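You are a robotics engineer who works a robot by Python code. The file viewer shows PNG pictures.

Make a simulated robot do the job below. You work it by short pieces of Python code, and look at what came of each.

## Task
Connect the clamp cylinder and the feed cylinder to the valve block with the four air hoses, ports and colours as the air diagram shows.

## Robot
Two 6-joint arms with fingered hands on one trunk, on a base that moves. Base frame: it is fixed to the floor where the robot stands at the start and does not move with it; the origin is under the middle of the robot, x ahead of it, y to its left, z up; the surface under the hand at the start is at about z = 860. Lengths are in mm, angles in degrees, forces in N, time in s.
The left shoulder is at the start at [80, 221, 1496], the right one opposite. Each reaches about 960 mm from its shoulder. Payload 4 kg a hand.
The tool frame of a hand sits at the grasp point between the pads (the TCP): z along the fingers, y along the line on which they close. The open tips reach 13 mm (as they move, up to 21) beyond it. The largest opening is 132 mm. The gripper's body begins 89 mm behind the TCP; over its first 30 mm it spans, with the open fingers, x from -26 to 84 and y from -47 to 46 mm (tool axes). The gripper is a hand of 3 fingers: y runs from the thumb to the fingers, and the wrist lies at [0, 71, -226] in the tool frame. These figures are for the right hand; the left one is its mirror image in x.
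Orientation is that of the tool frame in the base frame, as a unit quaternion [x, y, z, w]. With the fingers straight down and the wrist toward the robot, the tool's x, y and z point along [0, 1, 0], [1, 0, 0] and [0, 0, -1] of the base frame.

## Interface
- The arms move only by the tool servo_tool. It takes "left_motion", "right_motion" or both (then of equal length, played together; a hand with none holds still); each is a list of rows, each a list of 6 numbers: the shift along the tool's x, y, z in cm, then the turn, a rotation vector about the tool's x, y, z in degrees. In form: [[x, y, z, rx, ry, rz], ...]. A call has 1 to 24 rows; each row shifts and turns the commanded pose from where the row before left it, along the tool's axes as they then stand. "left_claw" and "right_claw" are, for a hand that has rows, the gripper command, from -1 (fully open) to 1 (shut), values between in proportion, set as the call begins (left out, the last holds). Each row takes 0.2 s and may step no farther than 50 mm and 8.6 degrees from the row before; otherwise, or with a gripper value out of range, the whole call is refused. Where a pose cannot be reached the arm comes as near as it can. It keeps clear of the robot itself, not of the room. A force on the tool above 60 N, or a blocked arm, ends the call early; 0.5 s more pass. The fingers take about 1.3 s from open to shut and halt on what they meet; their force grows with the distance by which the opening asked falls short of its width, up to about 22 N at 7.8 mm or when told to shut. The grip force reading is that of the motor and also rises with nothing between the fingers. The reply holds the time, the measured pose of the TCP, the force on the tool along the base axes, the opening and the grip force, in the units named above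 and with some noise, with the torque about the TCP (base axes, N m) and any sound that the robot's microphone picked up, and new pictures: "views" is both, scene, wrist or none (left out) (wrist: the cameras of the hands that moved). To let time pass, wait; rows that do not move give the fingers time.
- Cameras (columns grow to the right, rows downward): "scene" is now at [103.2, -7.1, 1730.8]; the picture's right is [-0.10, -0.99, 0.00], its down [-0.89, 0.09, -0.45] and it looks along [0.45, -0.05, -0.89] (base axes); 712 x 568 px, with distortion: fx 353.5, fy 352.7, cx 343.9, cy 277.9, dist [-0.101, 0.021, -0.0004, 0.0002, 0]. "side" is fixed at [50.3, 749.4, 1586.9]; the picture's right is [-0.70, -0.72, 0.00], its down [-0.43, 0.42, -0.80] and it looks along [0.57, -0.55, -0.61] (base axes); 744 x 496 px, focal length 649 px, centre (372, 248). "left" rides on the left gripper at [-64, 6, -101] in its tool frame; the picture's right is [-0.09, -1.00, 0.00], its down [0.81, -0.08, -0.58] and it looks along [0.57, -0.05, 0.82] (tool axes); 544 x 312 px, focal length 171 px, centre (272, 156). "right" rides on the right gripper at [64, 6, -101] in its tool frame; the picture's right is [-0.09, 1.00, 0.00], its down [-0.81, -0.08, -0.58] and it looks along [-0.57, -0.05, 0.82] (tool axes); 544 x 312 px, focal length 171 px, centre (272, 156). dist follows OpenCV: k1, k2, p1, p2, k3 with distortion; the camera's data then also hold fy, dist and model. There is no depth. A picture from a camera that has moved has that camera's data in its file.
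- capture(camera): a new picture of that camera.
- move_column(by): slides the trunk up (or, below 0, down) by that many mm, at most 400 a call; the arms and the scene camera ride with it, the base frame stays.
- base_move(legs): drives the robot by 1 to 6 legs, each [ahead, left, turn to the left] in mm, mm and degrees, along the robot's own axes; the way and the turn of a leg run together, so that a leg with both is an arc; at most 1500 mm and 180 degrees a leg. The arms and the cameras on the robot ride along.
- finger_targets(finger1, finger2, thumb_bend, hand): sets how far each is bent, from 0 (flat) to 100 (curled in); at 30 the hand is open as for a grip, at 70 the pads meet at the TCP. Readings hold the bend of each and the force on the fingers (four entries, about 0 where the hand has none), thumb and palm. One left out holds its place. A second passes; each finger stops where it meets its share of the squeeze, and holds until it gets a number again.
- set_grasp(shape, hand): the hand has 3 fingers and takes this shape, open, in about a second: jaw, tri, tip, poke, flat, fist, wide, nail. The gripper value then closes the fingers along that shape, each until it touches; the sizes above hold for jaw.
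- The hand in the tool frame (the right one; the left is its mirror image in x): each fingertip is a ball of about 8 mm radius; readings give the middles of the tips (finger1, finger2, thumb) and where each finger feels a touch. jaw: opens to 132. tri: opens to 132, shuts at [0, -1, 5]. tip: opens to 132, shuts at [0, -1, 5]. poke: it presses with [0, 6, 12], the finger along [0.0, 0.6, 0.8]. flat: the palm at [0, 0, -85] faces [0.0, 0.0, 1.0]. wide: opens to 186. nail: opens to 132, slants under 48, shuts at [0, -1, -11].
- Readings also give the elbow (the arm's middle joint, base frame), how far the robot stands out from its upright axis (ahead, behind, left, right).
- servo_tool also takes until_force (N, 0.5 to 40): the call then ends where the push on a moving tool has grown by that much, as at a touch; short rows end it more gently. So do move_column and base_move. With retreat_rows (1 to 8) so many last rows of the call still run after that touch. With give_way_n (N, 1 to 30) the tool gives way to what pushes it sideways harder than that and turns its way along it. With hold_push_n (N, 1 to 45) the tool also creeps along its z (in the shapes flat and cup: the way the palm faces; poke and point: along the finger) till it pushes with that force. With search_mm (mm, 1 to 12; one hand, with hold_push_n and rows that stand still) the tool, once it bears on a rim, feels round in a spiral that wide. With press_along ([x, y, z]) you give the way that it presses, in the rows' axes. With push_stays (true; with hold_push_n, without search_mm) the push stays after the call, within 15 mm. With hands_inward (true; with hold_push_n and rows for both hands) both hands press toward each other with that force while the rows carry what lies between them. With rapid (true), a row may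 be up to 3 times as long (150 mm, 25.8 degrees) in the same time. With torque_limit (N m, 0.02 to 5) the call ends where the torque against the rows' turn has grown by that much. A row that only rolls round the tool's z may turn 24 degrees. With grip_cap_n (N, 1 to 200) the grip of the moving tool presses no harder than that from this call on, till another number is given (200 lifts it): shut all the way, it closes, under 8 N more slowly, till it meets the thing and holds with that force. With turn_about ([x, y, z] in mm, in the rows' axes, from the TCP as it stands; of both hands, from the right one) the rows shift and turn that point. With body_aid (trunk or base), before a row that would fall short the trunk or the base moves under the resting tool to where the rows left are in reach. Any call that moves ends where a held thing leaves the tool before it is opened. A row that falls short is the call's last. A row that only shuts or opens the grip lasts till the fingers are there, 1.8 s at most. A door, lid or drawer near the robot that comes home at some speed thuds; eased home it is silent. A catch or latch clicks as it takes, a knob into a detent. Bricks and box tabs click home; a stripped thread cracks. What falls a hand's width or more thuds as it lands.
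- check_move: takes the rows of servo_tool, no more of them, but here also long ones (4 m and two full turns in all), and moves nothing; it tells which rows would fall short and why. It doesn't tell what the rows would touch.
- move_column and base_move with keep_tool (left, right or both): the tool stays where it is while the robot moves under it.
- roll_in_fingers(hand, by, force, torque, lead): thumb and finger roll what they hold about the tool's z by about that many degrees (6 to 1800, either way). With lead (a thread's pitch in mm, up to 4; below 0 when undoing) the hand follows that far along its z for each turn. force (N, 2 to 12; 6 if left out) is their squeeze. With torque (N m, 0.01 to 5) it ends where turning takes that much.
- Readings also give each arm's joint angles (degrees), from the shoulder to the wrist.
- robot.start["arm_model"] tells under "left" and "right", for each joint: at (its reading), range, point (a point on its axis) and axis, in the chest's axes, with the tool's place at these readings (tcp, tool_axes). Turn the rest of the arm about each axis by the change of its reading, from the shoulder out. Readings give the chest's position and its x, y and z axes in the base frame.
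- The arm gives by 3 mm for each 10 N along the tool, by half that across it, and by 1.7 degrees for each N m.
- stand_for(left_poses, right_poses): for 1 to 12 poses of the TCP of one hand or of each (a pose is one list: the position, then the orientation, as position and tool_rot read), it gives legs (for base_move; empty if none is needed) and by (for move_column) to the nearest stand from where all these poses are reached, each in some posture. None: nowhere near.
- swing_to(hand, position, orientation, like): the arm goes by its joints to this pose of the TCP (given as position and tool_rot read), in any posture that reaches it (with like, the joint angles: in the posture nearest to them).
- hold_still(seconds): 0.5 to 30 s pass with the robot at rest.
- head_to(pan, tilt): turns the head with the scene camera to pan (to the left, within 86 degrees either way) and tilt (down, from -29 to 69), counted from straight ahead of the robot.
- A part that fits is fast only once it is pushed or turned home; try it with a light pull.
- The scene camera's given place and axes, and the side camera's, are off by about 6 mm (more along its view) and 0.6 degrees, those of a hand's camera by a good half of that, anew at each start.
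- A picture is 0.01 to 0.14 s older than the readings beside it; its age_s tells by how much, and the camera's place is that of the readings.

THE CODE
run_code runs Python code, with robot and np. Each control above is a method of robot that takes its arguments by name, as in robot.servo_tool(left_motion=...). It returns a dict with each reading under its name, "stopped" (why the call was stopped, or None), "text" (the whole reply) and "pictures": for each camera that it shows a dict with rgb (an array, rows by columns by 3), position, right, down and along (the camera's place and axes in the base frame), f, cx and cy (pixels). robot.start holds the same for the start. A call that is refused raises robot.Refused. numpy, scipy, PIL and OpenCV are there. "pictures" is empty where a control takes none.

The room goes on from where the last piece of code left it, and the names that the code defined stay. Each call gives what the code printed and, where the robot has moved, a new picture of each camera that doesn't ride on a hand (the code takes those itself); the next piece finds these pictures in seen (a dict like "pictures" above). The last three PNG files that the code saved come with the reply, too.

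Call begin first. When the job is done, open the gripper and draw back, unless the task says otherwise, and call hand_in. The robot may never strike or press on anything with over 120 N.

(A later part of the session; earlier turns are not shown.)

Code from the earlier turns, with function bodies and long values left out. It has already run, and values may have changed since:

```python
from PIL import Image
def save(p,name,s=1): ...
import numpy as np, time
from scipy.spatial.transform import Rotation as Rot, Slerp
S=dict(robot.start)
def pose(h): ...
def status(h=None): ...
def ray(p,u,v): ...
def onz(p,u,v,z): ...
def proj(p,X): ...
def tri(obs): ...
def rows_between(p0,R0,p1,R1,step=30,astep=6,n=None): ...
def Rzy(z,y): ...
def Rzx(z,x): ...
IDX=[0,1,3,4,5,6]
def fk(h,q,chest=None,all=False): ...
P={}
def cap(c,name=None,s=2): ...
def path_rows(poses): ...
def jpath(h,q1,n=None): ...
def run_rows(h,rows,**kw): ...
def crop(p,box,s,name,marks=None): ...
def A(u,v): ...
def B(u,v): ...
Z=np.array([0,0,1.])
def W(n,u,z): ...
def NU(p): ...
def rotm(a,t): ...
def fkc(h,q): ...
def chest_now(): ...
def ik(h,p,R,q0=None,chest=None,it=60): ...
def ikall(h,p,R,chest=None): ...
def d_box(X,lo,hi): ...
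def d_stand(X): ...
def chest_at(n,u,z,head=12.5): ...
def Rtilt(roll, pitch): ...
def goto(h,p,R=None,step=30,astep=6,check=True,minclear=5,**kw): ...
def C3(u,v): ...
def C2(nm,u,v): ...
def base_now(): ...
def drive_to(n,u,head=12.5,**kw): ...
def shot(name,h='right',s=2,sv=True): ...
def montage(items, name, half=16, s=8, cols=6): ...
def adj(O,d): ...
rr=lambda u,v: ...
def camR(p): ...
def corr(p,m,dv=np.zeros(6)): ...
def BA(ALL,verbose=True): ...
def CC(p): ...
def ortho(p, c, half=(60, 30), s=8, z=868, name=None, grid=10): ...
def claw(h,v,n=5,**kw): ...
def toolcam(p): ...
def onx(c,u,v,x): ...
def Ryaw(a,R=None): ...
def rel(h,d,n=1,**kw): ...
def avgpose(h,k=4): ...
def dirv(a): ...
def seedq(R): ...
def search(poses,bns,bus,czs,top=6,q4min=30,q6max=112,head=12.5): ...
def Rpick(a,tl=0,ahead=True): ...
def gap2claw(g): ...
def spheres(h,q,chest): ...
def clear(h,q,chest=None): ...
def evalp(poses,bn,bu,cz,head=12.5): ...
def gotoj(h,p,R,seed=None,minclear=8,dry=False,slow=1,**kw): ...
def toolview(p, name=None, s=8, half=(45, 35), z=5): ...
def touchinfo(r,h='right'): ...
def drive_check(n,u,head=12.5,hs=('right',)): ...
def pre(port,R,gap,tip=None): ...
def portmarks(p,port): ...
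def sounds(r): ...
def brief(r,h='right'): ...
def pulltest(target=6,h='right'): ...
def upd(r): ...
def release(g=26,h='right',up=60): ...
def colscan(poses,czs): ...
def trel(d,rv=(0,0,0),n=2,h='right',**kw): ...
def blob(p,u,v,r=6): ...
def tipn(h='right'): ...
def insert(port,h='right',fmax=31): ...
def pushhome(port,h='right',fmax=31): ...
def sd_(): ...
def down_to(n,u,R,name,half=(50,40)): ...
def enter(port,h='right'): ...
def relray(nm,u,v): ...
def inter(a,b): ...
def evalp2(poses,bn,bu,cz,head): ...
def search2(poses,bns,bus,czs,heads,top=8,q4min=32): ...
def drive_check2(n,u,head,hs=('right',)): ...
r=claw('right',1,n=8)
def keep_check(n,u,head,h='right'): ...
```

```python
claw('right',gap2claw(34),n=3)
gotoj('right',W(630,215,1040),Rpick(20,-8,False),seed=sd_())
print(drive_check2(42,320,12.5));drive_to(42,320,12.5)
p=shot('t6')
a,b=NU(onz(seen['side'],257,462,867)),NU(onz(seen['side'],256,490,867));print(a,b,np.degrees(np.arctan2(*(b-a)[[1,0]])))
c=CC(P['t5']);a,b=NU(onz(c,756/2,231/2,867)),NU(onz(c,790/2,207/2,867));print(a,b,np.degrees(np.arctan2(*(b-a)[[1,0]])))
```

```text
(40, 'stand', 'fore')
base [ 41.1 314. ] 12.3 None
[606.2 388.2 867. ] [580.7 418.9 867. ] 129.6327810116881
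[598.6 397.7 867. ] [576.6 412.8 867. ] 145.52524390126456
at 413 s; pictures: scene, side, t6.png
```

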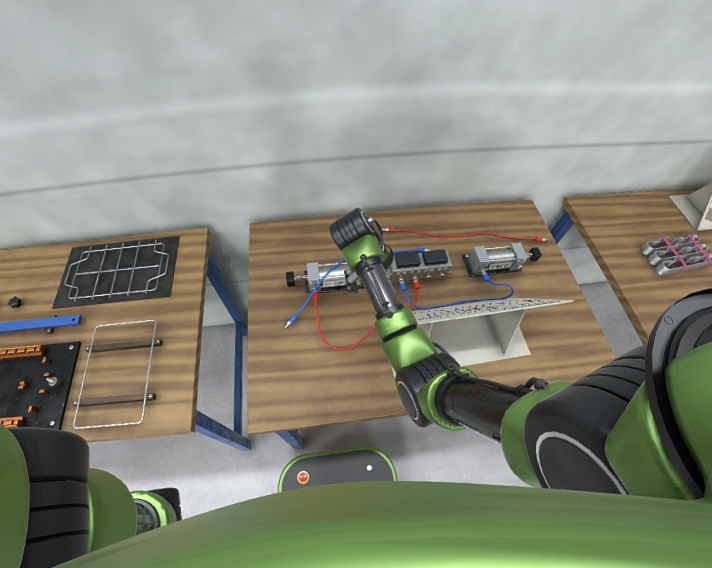

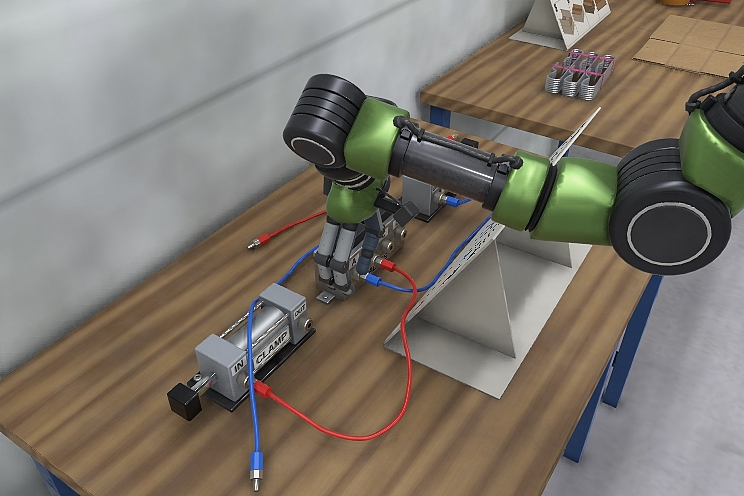

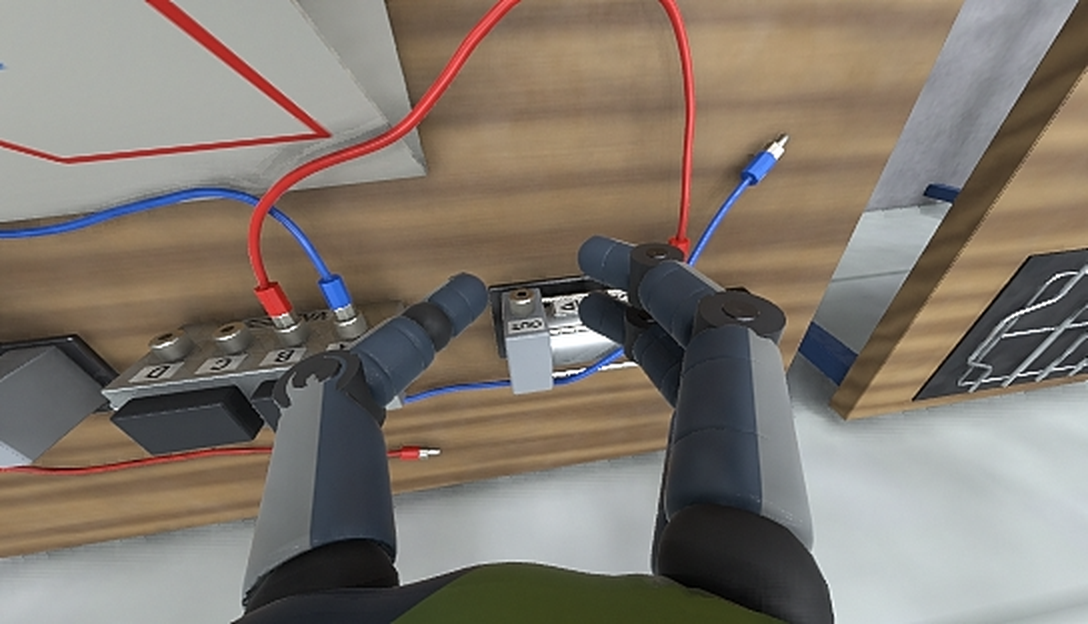

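```python
P['sd6']=seen['side']
crop(P['t5'],(355,92,405,137),12,'a.png');crop(P['t6'],(360,58,405,103),12,'b.png')
Image.fromarray(np.hstack([np.array(Image.open('a.png')),np.array(Image.open('b.png'))])).save('a.png')
crop(P['sd6'],(230,420,290,496),8,'b.png')
```

```text
at 413 s; pictures: a.png, b.png
```

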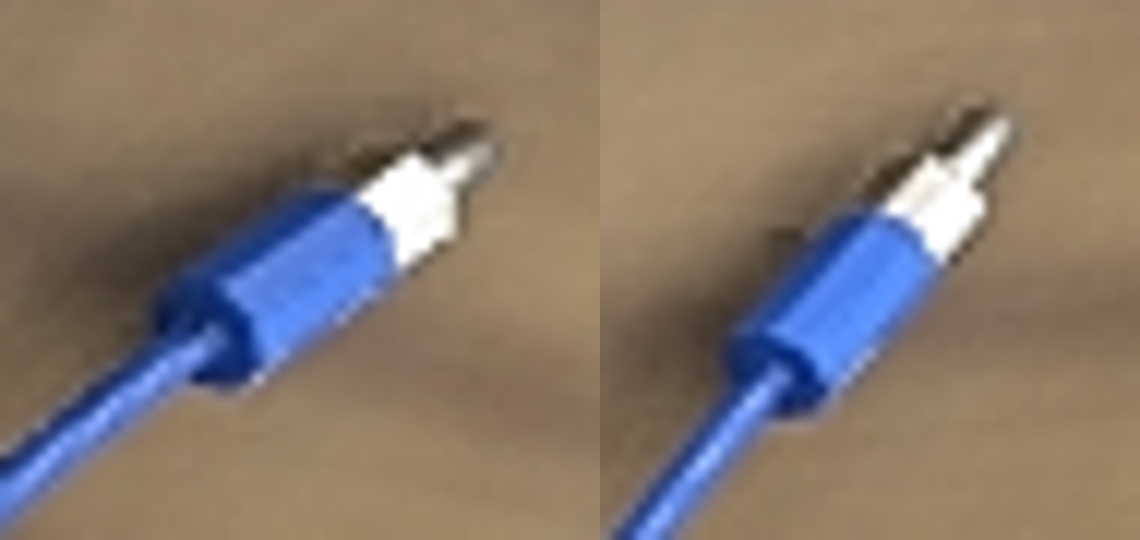

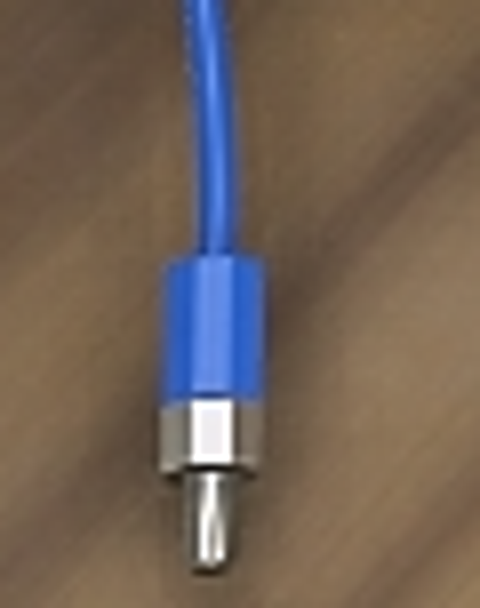

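```python
gotoj('right',W(600,420,990),Rpick(10,-15,False),seed=sd_(),minclear=15);status('right')
p=shot('t7')
rear=[(CC(P['t5']),355+205/12-.5,92+338/12-.5),(CC(P['t6']),360+178/12-.5,58+373/12-.5)]
tip=[(CC(P['t5']),355+482/12-.5,92+140/12-.5),(CC(P['t6']),360+392/12-.5,58+122/12-.5)]
Xr,e1=tri(rear);Xt,e2=tri(tip);print(NU(Xr),e1,NU(Xt),e2,np.linalg.norm(Xr-Xt))
uv=proj(CC(p),[Xr,Xt]);c=uv.mean(0).astype(int);print(uv,c);crop(p,(c[0]-30,c[1]-30,c[0]+30,c[1]+30),10,'a.png')
```

```text
right p [493.8 538.3 990.8] x [-0.93, -0.38, -0.0] y [-0.37, 0.89, 0.26] z [-0.1, 0.24, -0.97] F [0.4, 0.3, 0.4] gap 33.6 gf 0.1 q [-34.9, 34.3, 0.0, 50.2, -22.6, -95.1, -64.6]
stopped None clock 414.6
[605.7 388.4 869.7] [0.6, 0.6] [576.2 413.2 865.5] [0.3, 0.3] 38.739474216432725
[[221.3 108.3]
 [240.3  83.5]] [230  95]
at 415 s; pictures: scene, side, t7.png, a.png
```

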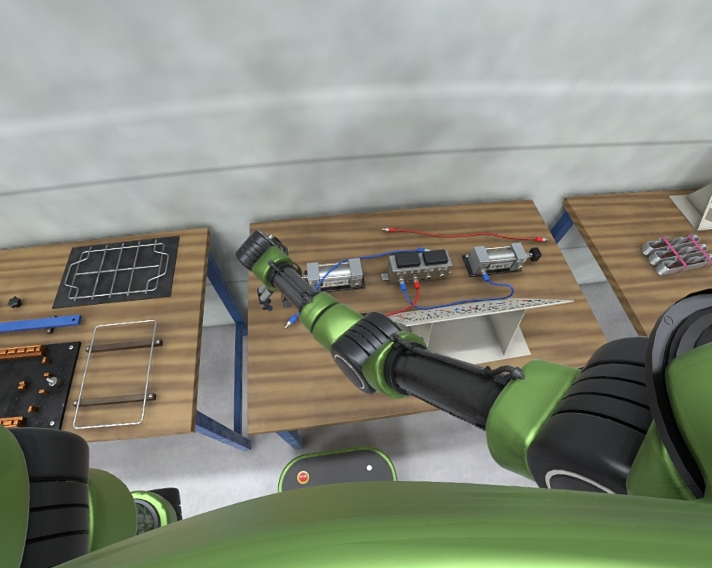

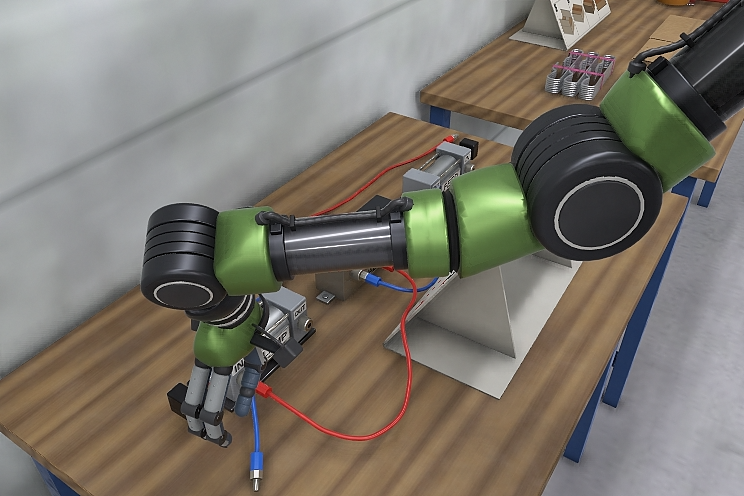

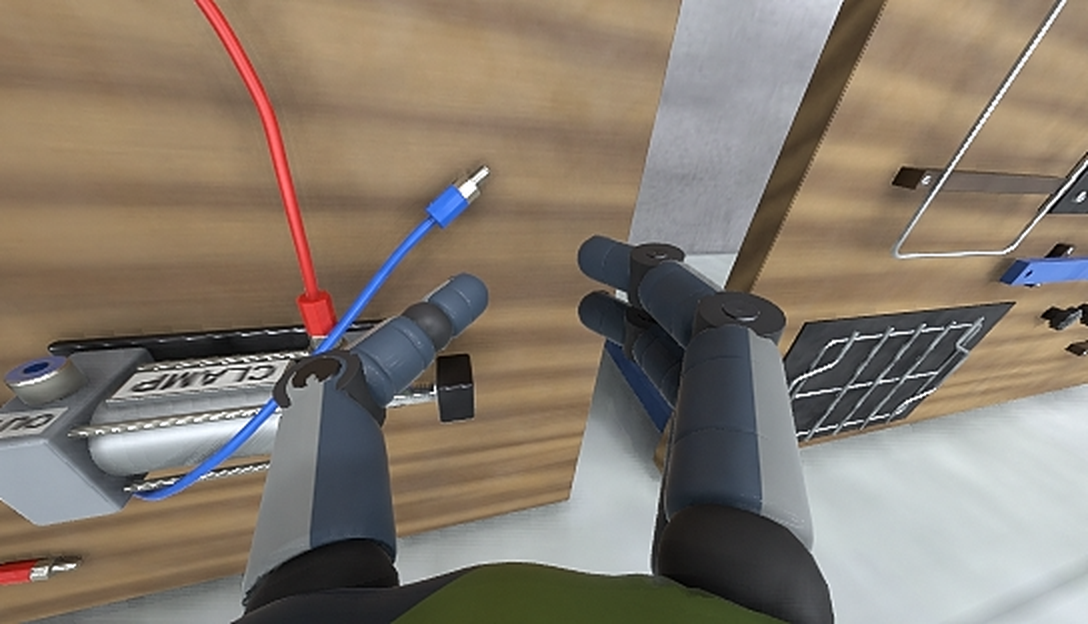

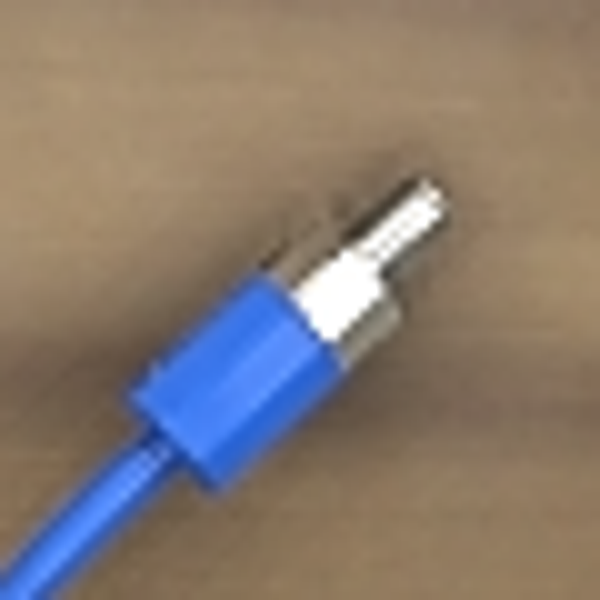

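```python
rear.append((CC(P['t7']),200+170/10-.5,65+447/10-.5));tip.append((CC(P['t7']),200+435/10-.5,65+188/10-.5))
Xr,e1=tri(rear);Xt,e2=tri(tip);ax=(Xt-Xr)/np.linalg.norm(Xt-Xr);print(NU(Xr),e1,NU(Xt),e2,np.linalg.norm(Xr-Xt))
d=NU(ax);yaw=np.degrees(np.arctan2(d[1],d[0]));pit=np.degrees(np.arcsin(d[2]));print(yaw,pit)
def Raxis(ax,tl=0,ahead=True):
    x=ax*(1 if ahead else -1);z=-Z-x*(-Z@x);return Rzx(z,x)*Rot.from_rotvec([np.radians(tl),0,0])
cs=Xr+11.5*ax;print(NU(cs))
for tl in [0,-4,-8]:
    Rg=Raxis(ax,tl);colscan([(cs-Rg.apply([0,0,4.5]),Rg)],[1560,1520,1490,1460,1430])
```

```text
[604.2 382.8 876.5] [0.5, 1.0, 0.5] [576.6 416.9 861.5] [0.4, 0.5, 0.2] 46.3627738941488
128.9583680513506 -18.94722037942422
[597.3 391.2 872.8]
1560 [([-39, 52, 2, -13, -93, 11], 58, (97, 'clamprod', 'finger'))]
1520 [([-39, 55, 2, -14, -96, 11], 38, (81, 'clamprod', 'finger'))]
1490 [([-39, 55, 5, -14, -101, 10], 25, (70, 'clamprod', 'finger'))]
1460 [([-39, 50, 19, -15, -110, 7], 9, (60, 'clamprod', 'finger'))]
1430 [([-39, 49, 27, -16, -115, 5], 7, (53, 'clamprod', 'finger'))]
1560 [([-39, 52, 2, -14, -89, 11], 45, (90, 'clamprod', 'finger'))]
1520 [([-39, 53, 5, -15, -94, 10], 25, (73, 'clamprod', 'finger'))]
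1490 [([-39, 48, 19, -15, -104, 8], 8, (63, 'clamprod', 'finger'))]
1460 [([-39, 46, 28, -16, -111, 6], 0, (58, 'clamprod', 'finger'))]
1430 [([-39, 42, 41, -17, -115, 3], 22, (52, 'clamprod', 'finger'))]
1560 [([-39, 51, 2, -15, -85, 11], 32, (83, 'clamprod', 'finger'))]
1520 [([-39, 43, 23, -16, -99, 8], 10, (68, 'clamprod', 'finger'))]
1490 [([-39, 43, 28, -16, -104, 7], 0, (61, 'clamprod', 'finger'))]
1460 [([-39, 39, 41, -17, -113, 4], 0, (61, 'clamprod', 'finger'))]
1430 [([-39, 37, 50, -18, -115, 2], 22, (53, 'clamprod', 'finger'))]
at 415 s; pictures: none, as the robot has not moved
```

```python
ax=np.cos(np.radians(17))*dirv(129)-np.sin(np.radians(17))*Z
cs=W(597.3,391.2,874);Rg=Raxis(ax,-7)
tcp=cs-Rg.apply([0,0,4.0]);hov=tcp-Rg.apply([0,0,40])
claw('right',gap2claw(32),n=3)
gotoj('right',hov+[0,0,100],Rg,seed=[-39,40,0,38,-17,-110,4],dry=True)
gotoj('right',hov+[0,0,100],Rg,seed=[-39,40,0,38,-17,-110,4]);status('right')
upd(robot.move_column(by=-100));status('right')
p=shot('t8')
uv=proj(CC(p),[cs-11.5*ax,cs+36.5*ax]);c=uv.mean(0).astype(int);print(uv,c);crop(p,(c[0]-40,c[1]-40,c[0]+40,c[1]+40),10,'a.png',uv)
```

```text
q [ -39.8   37.8    0.    45.5  -15.3 -115.     3. ] e 10.059524289987914 (105, 'clamp', 'finger') [[596.0, 417.0, 992.0], [597.0, 423.0, 994.0], [599.0, 425.0, 996.0], [599.0, 424.0, 999.0], [598.0, 419.0, 1003.0], [596.0, 412.0, 1008.0], [591.0, 403.0, 1015.0]]
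q [ -39.8   37.8    0.    45.5  -15.3 -115.     3. ] e 10.059524289987914 (105, 'clamp', 'finger') [[596.0, 417.0, 992.0], [597.0, 423.0, 994.0], [599.0, 425.0, 996.0], [599.0, 424.0, 999.0], [598.0, 419.0, 1003.0], [596.0, 412.0, 1008.0], [591.0, 403.0, 1015.0]]
Traceback (most recent call last):
  File "code93", line 7, in <module>
    gotoj('right',hov+[0,0,100],Rg,seed=[-39,40,0,38,-17,-110,4]);status('right')
    ~~~~~^^^^^^^^^^^^^^^^^^^^^^^^^^^^^^^^^^^^^^^^^^^^^^^^^^^^^^^^
  File "code33", line 33, in gotoj
    raise RuntimeError('check failed')
RuntimeError: check failed
at 416 s; pictures: scene, side
```

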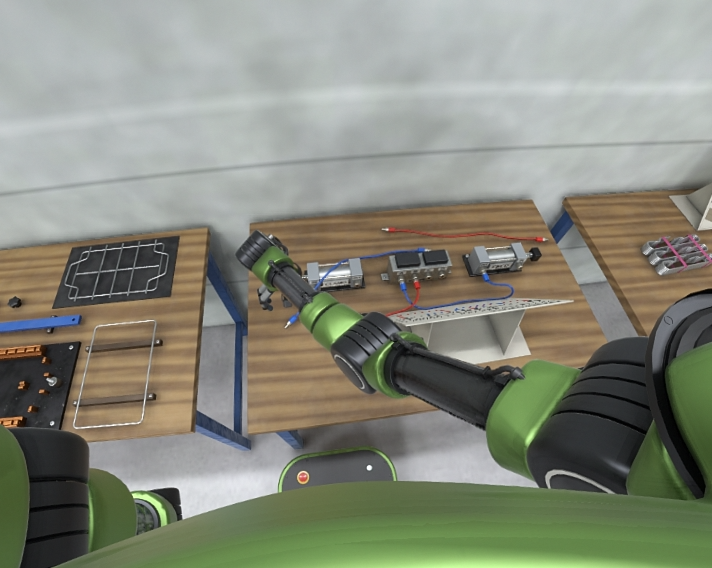

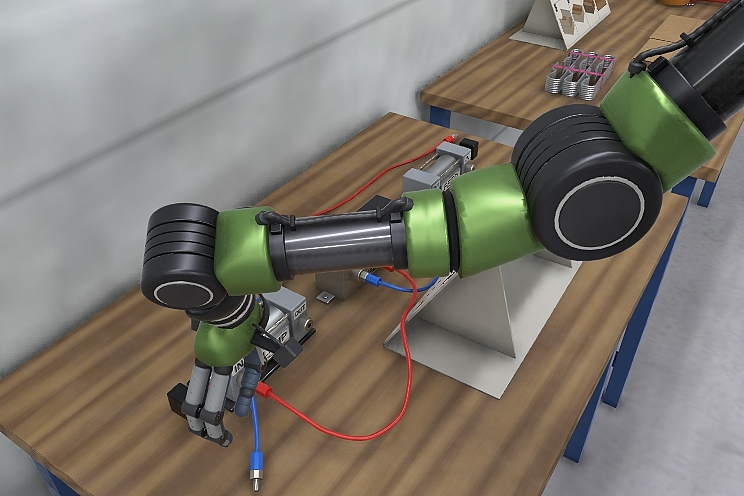

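```python
gotoj('right',tcp+[0,0,108],Rg,seed=[-39,40,0,38,-17,-110,4]);status('right')
upd(robot.move_column(by=-75));status('right')
p=shot('t8')
uv=proj(CC(p),[cs-11.5*ax,cs+36.5*ax]);c=uv.mean(0).astype(int);print(uv,c);crop(p,(c[0]-40,c[1]-40,c[0]+40,c[1]+40),10,'a.png',uv)
```

```text
right p [496.3 511.3 985.1] x [-0.75, 0.59, -0.29] y [0.59, 0.8, 0.11] z [0.3, -0.08, -0.95] F [0.2, -0.9, 0.0] gap 32.0 gf 0.2 q [-38.9, 40.8, 0.0, 35.4, -15.3, -109.4, 3.8]
stopped None clock 418.4
right p [497.3 512.2 911.6] x [-0.76, 0.59, -0.29] y [0.58, 0.81, 0.12] z [0.3, -0.08, -0.95] F [-0.2, 0.4, 0.2] gap 32.0 gf 0.1 q [-38.8, 40.6, 0.0, 35.9, -15.4, -109.7, 3.5]
stopped None clock 419.8
[[262.5 131.9]
 [255.9  73.7]] [259 102]
at 420 s; pictures: scene, side, t8.png, a.png
```

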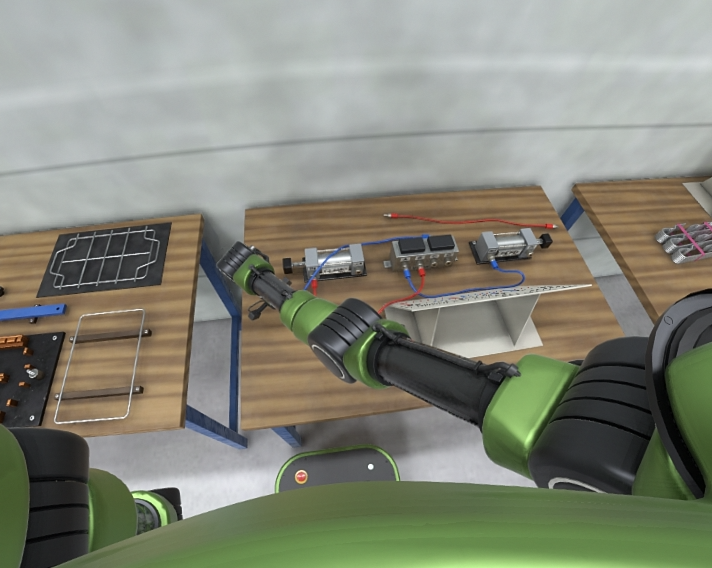

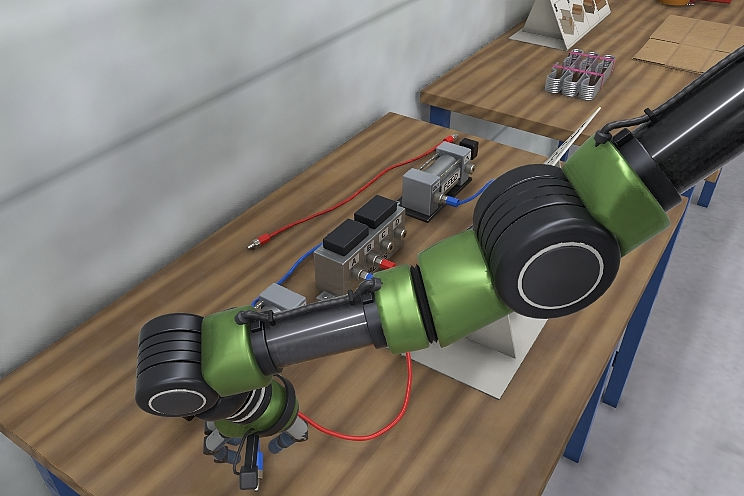

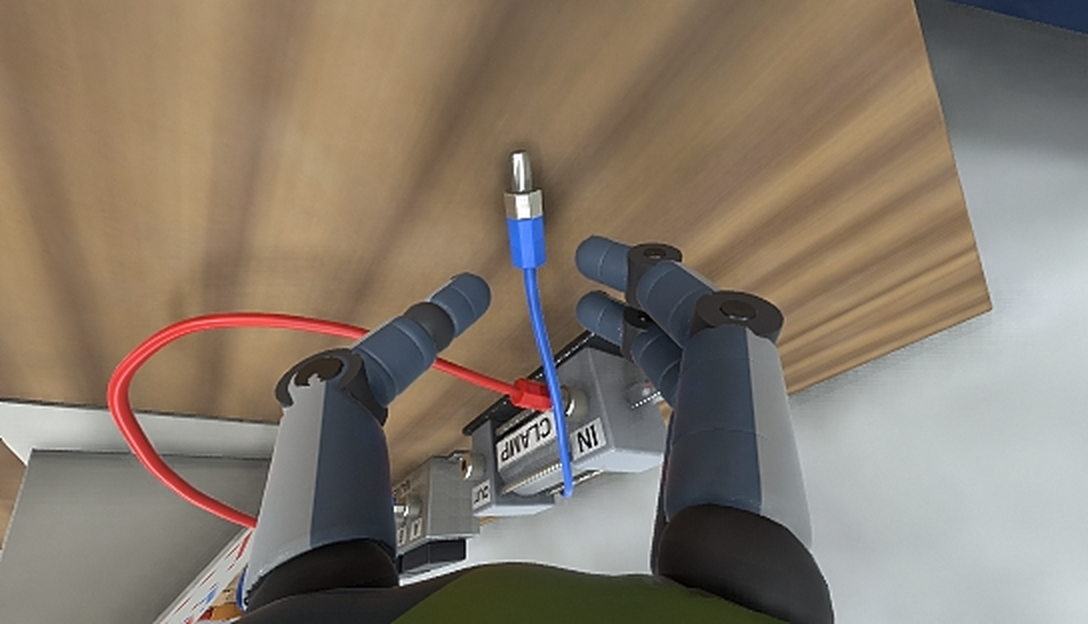

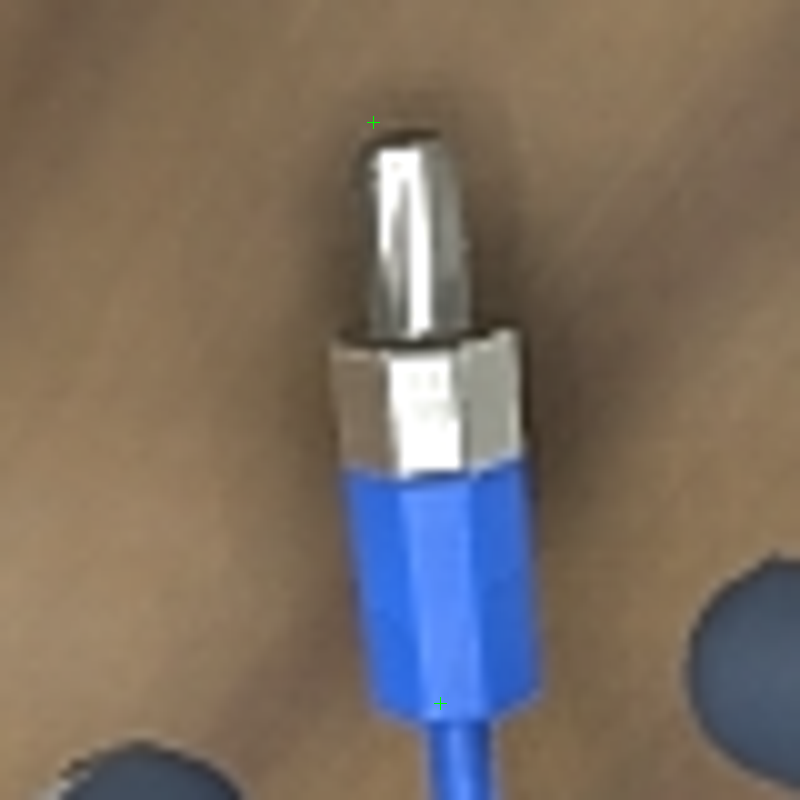

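```python
rear.append((CC(P['t8']),219+457/10-.5,62+688/10-.5));tip.append((CC(P['t8']),219+408/10-.5,62+140/10-.5))
Xr,e1=tri(rear);Xt,e2=tri(tip);a2=(Xt-Xr)/np.linalg.norm(Xt-Xr);print(NU(Xr),e1,NU(Xt),e2,np.linalg.norm(Xr-Xt));d=NU(a2);print(np.degrees(np.arctan2(d[1],d[0])),np.degrees(np.arcsin(d[2])))
r=upd(robot.move_column(by=-24,until_force=4));brief(r)
trel([-0.7,2.0,0])
r=rel('right',[0,0,-9.5],n=10,until_force=2.5);touchinfo(r)
p=shot('t9',sv=False);toolview(p,'a.png',z=4,half=(50,40),s=7);
pp,R=pose('right');print(R.inv().apply(Xr-pp),R.inv().apply(Xt-pp))
```

```text
[604.7 383.4 875.7] [0.2, 1.2, 0.8, 0.9] [577.2 417.4 861.1] [0.6, 0.7, 0.8, 1.8] 46.080612305052156
128.87970172672536 -18.56751850620827
[596.2 392.2 887.5] F [0.1 0.1 0.5] gap 32.0 gf 0.0 ff [0.1, 0.0] 0.0 None []
[597.7 393.  877.7] F [ 1.2 -0.2  1. ] M [0.01, -0.01, -0.01] gap 32.1 gf 0.1 ff [0.1, 0.0, 0.0, 0.0, 0.4, 0.1] tips [[12.2, 23.8, 4.9], [-12.3, 23.4, 4.8], [0.5, -24.7, 4.1]] touch [None, None, [5.0, -27.1, 14.9]] | stopped in row 10 (right hand): the force on the tool changed by as much as was asked; the commanded pose now lies on the row's line, as far along as the tool got []
[-10.8  -1.2   5.2] [35.3 -0.8  6.6]
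at 427 s; pictures: scene, side, a.png
```

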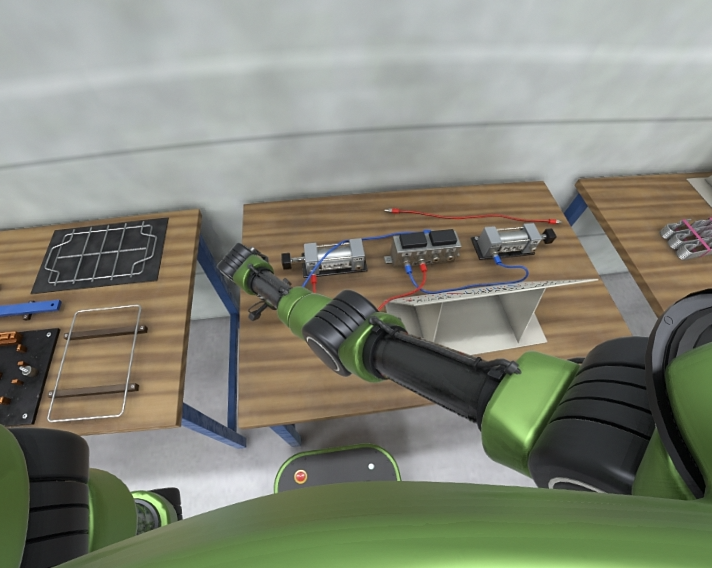

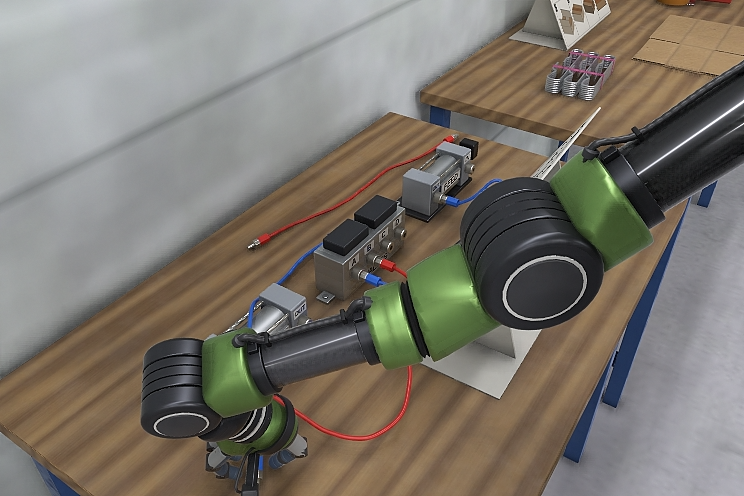

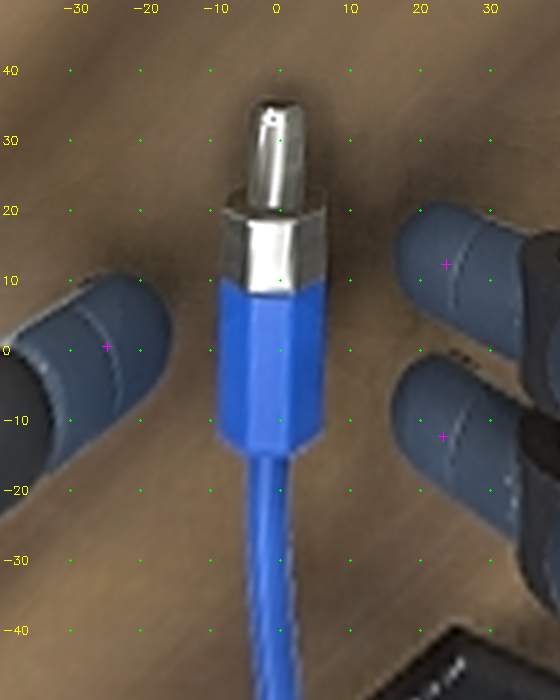

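```python
trel([-1.2,-0.8,0])
r=claw('right',gap2claw(20),n=3);brief(r)
r=rel('right',[0,0,-4],n=8,until_force=2.5);touchinfo(r)
r=rel('right',[0,0,-1.0],n=2);brief(r)
r=claw('right',1,n=8);touchinfo(r)
p=shot('t10',sv=False);a=toolview(p,z=5,half=(50,30),s=7)
r=rel('right',[0,0,12],n=3);touchinfo(r)
p=shot('t11',sv=False);b=toolview(p,z=5,half=(50,30),s=7)
Image.fromarray(np.hstack([a,b])).save('a.png')
```

```text
[598.1 393.3 877.9] F [-0.7 -0.1 -0.1] gap 20.0 gf 0.0 ff [0.0, 0.0] 0.0 None []
[597.7 391.9 878.3] F [ 0.2 -0.6  0.2] M [-0.02, 0.01, 0.0] gap 18.4 gf 0.0 ff [0.0, 0.0, 0.0, 0.0, 0.8, 0.0] tips [[12.9, 18.3, 6.2], [-12.0, 17.7, 6.5], [0.1, -19.2, 3.6]] touch [None, None, [4.9, -21.1, 14.7]] | stopped in row 5 (right hand): the force on the tool changed by as much as was asked; the commanded pose now lies on the row's line, as far along as the tool got []
[598.4 391.  878.4] F [-0.8 -0.2  2.7] gap 18.4 gf 0.1 ff [0.0, 0.0] 2.6 None []
[598.7 391.9 876.8] F [1.1 0.6 1.9] M [0.02, 0.0, -0.01] gap 11.7 gf 15.4 ff [8.3, 7.2, 0.0, 0.0, 14.6, 0.0] tips [[12.4, 13.3, 4.2], [-12.6, 12.7, 4.7], [0.7, -13.4, 3.2]] touch [[12.0, 8.2, 5.9], [-11.1, 6.6, 4.6], [-0.1, -6.3, 3.3]] | None []
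[597.9 390.5 890.1] F [-0.2 -0.7 -0.9] M [0.01, 0.02, -0.01] gap 11.7 gf 15.3 ff [7.3, 7.1, 0.0, 0.0, 14.6, 0.0] tips [[12.4, 13.3, 4.2], [-12.6, 12.7, 4.7], [0.7, -13.4, 3.2]] touch [[10.6, 7.1, 5.1], [-10.8, 7.0, 5.4], [0.1, -8.2, 3.2]] | None []
at 435 s; pictures: scene, side, a.png
```

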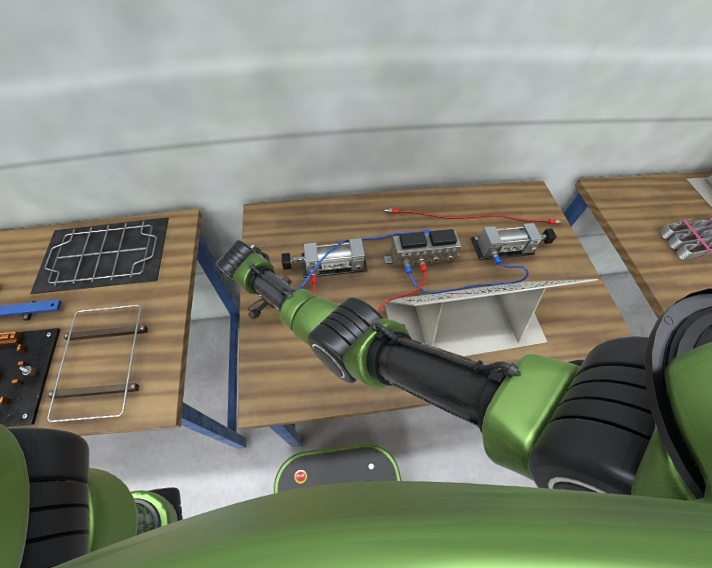

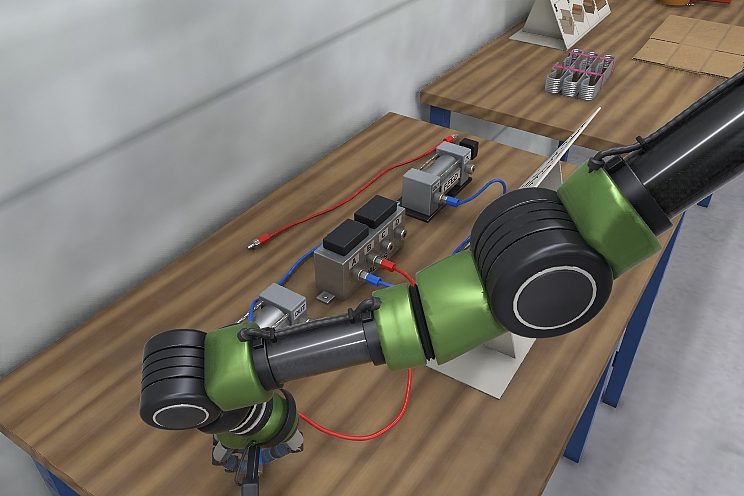

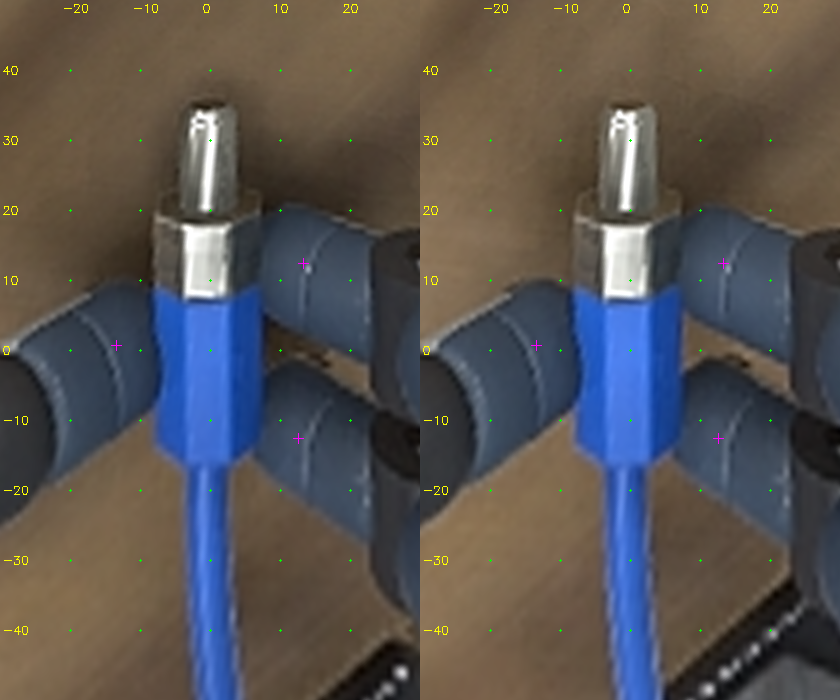

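```python
def held():
    if S['right_finger_gap']<8 or S.get('stopped'): raise RuntimeError('grip lost or stopped: %s'%S.get('stopped'))
upd(robot.move_column(by=float(S['trunk travel left (down, up)'][1])-1));held();status('right')
gotoj('right',W(570,300,1000),Rpick(112,-18,True),seed=sd_(),slow=3,dry=True)
gotoj('right',W(570,300,1000),Rpick(112,-18,True),seed=sd_(),slow=3);held();brief(S)
p=shot('t12');toolview(p,'a.png',z=4,half=(50,30),s=7);
```

```text
right p [500.5 511.8 986.8] x [-0.75, 0.59, -0.29] y [0.58, 0.8, 0.12] z [0.3, -0.08, -0.95] F [0.5, 0.4, 0.2] gap 11.2 gf 15.2 q [-38.6, 40.8, 0.0, 35.8, -15.5, -109.7, 3.3]
stopped None clock 437.0
q [ -24.1   17.5    0.    78.2    1.1 -115.     2.5] e 14.82011501535359 (78, 'stand', 'fore') [[596.0, 391.0, 989.0], [598.0, 377.0, 985.0], [599.0, 363.0, 983.0], [597.0, 349.0, 983.0], [593.0, 334.0, 987.0], [588.0, 319.0, 992.0], [580.0, 305.0, 1001.0]]
q [ -24.1   17.5    0.    78.2    1.1 -115.     2.5] e 14.82011501535359 (78, 'stand', 'fore') [[596.0, 391.0, 989.0], [598.0, 377.0, 985.0], [599.0, 363.0, 983.0], [597.0, 349.0, 983.0], [593.0, 334.0, 987.0], [588.0, 319.0, 992.0], [580.0, 305.0, 1001.0]]
Traceback (most recent call last):
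  File "code97", line 6, in <module>
    gotoj('right',W(570,300,1000),Rpick(112,-18,True),seed=sd_(),slow=3);held();brief(S)
    ~~~~~^^^^^^^^^^^^^^^^^^^^^^^^^^^^^^^^^^^^^^^^^^^^^^^^^^^^^^^^^^^^^^^
  File "code33", line 33, in gotoj
    raise RuntimeError('check failed')
RuntimeError: check failed
at 437 s; pictures: scene, side
```

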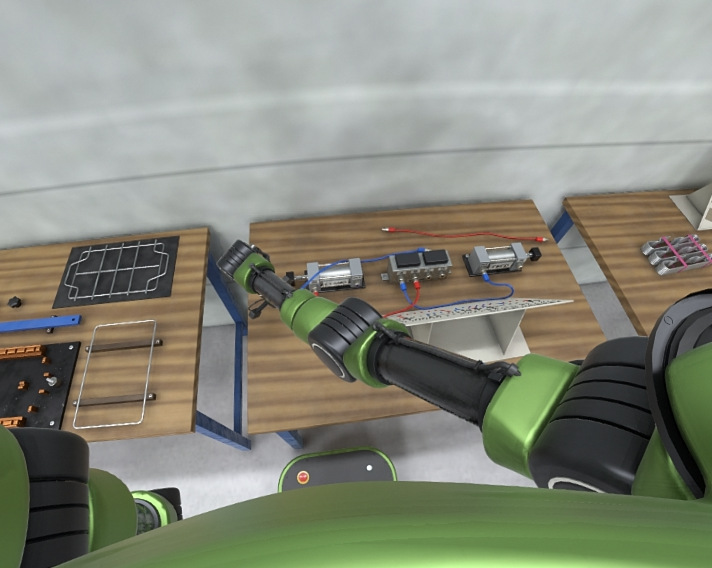

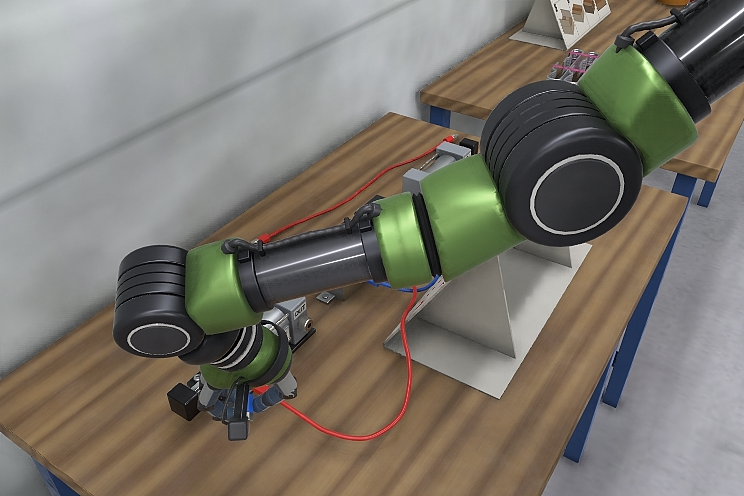

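```python
print(drive_check2(10,170,12.3));drive_to(10,170,12.3);held();brief(S)
p=shot('t12');toolview(p,'a.png',z=4,half=(50,30),s=7);
for t,d,tl in [((590,210,985),95,-14),((610,190,980),60,-8),((622,185,965),28,-4)]:
    gotoj('right',W(*t),Rpick(d,tl,True),seed=sd_(),dry=True)
```

```text
(79, 'stand', 'finger')
base [  9.  167.9] 12.1 None
[567.4 245.6 988. ] F [ 0.4  0.  -0.2] gap 11.2 gf 15.3 ff [7.1, 7.0] 14.2 None []
q [ -26.8   34.8    0.    48.     9.9 -107.    22.5] e 0.006223978154811083 (65, 'stand', 'fore2') [[564.0, 244.0, 990.0], [568.0, 239.0, 987.0], [573.0, 233.0, 985.0], [577.0, 227.0, 984.0], [582.0, 221.0, 983.0], [586.0, 216.0, 984.0], [590.0, 210.0, 985.0]]
q [-21.6  41.2   0.   35.   24.8 -96.9  50. ] e 0.07867525679235057 (63, 'clamp', 'finger') [[564.0, 244.0, 990.0], [574.0, 236.0, 985.0], [584.0, 227.0, 981.0], [592.0, 218.0, 979.0], [599.0, 208.0, 978.0], [605.0, 199.0, 978.0], [610.0, 190.0, 980.0]]
q [-18.4  41.1   0.   31.9  35.9 -82.   72.3] e 0.03541330945969821 (47, 'clamp', 'finger') [[564.0, 244.0, 990.0], [580.0, 236.0, 981.0], [594.0, 226.0, 974.0], [605.0, 214.0, 968.0], [613.0, 203.0, 965.0], [618.0, 193.0, 963.0], [622.0, 185.0, 965.0]]
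at 440 s; pictures: scene, side, t12.png, a.png
```

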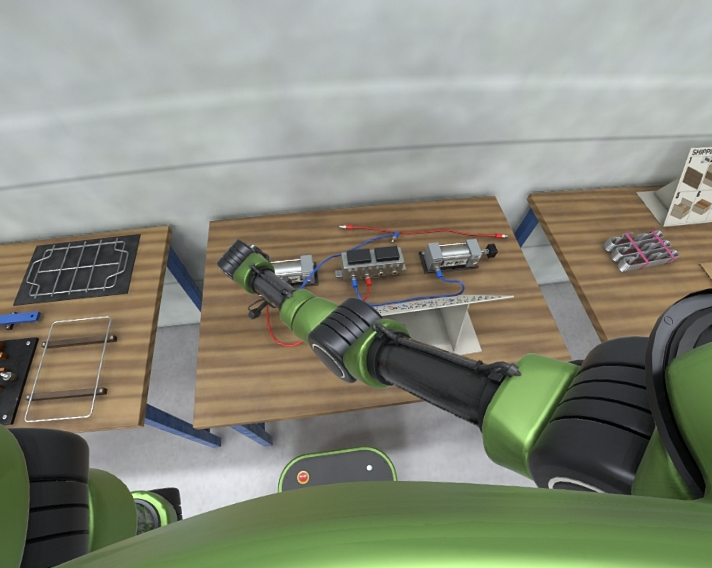

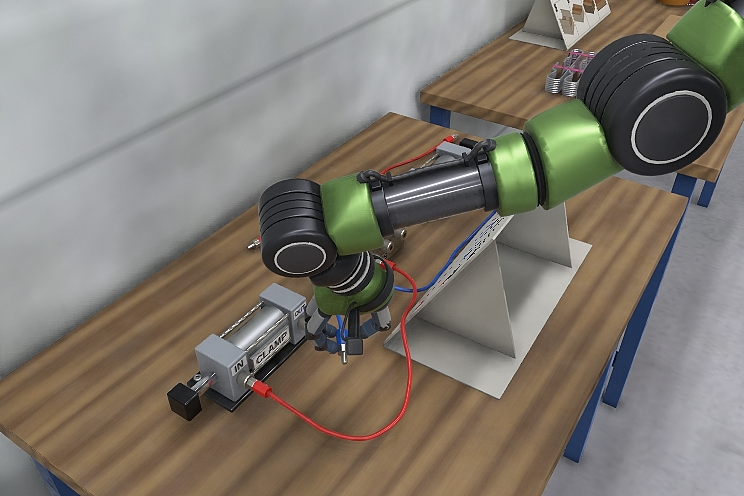

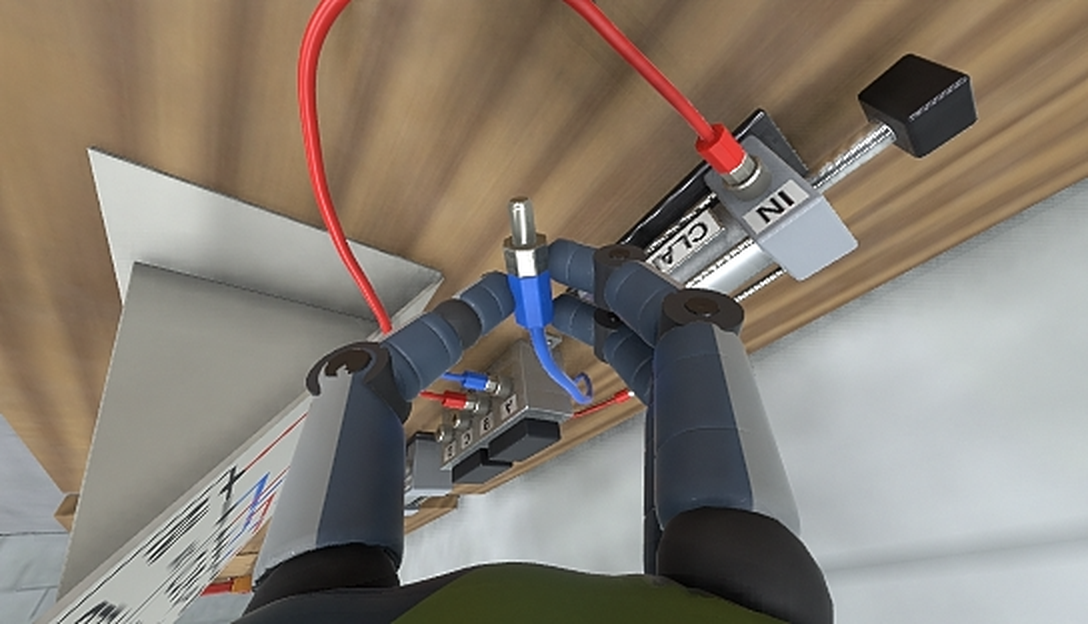

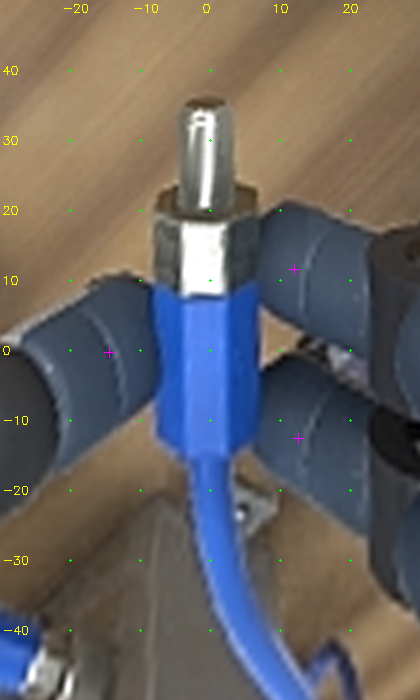

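```python
gotoj('right',W(585,215,975),Rpick(95,-12,True),seed=sd_(),slow=3);held();brief(S)
p=shot('t13',sv=False)
gotoj('right',W(600,205,960),Rpick(58,-6,True),seed=sd_(),slow=3);held();brief(S)
p=shot('t14')
Image.fromarray(np.hstack([toolview(P[k],z=4,half=(50,25),s=7) for k in ['t13','t14']])).save('a.png')
res=search([(W(626,185,908),Rpick(0,-4,True)),(W(662,185,908),Rpick(0,-4,True))],[20,33,45],[200,260,320],[1584,1560])
```

```text
[583.8 215.9 975.2] F [-0.7  0.8 -0.5] gap 11.3 gf 15.4 ff [6.9, 8.1] 15.1 None []
[600.8 204.8 959.8] F [-0.8  0.1  0.5] gap 11.3 gf 15.1 ff [6.5, 8.2] 15.0 None []
(10, 33, 320, 1584, [(10, [-3, 26, 49, 37, -76, 84]), (43, [-3, 36, 31, 39, -70, 78])])
(7, 45, 260, 1584, [(7, [-10, 25, 51, 37, -73, 89]), (37, [-9, 34, 34, 39, -68, 85])])
(4, 45, 320, 1584, [(4, [-3, 23, 53, 37, -77, 85]), (30, [-3, 32, 38, 38, -73, 81])])
(1, 20, 260, 1560, [(1, [-10, 28, 49, 37, -74, 90]), (35, [-9, 39, 30, 39, -68, 85])])
(1, 33, 200, 1560, [(1, [-16, 28, 49, 37, -70, 96]), (35, [-15, 39, 30, 39, -65, 89])])
(-2, 20, 320, 1560, [(-2, [-3, 27, 52, 37, -79, 86]), (26, [-3, 37, 35, 38, -73, 81])])
at 449 s; pictures: scene, side, t14.png, a.png
```

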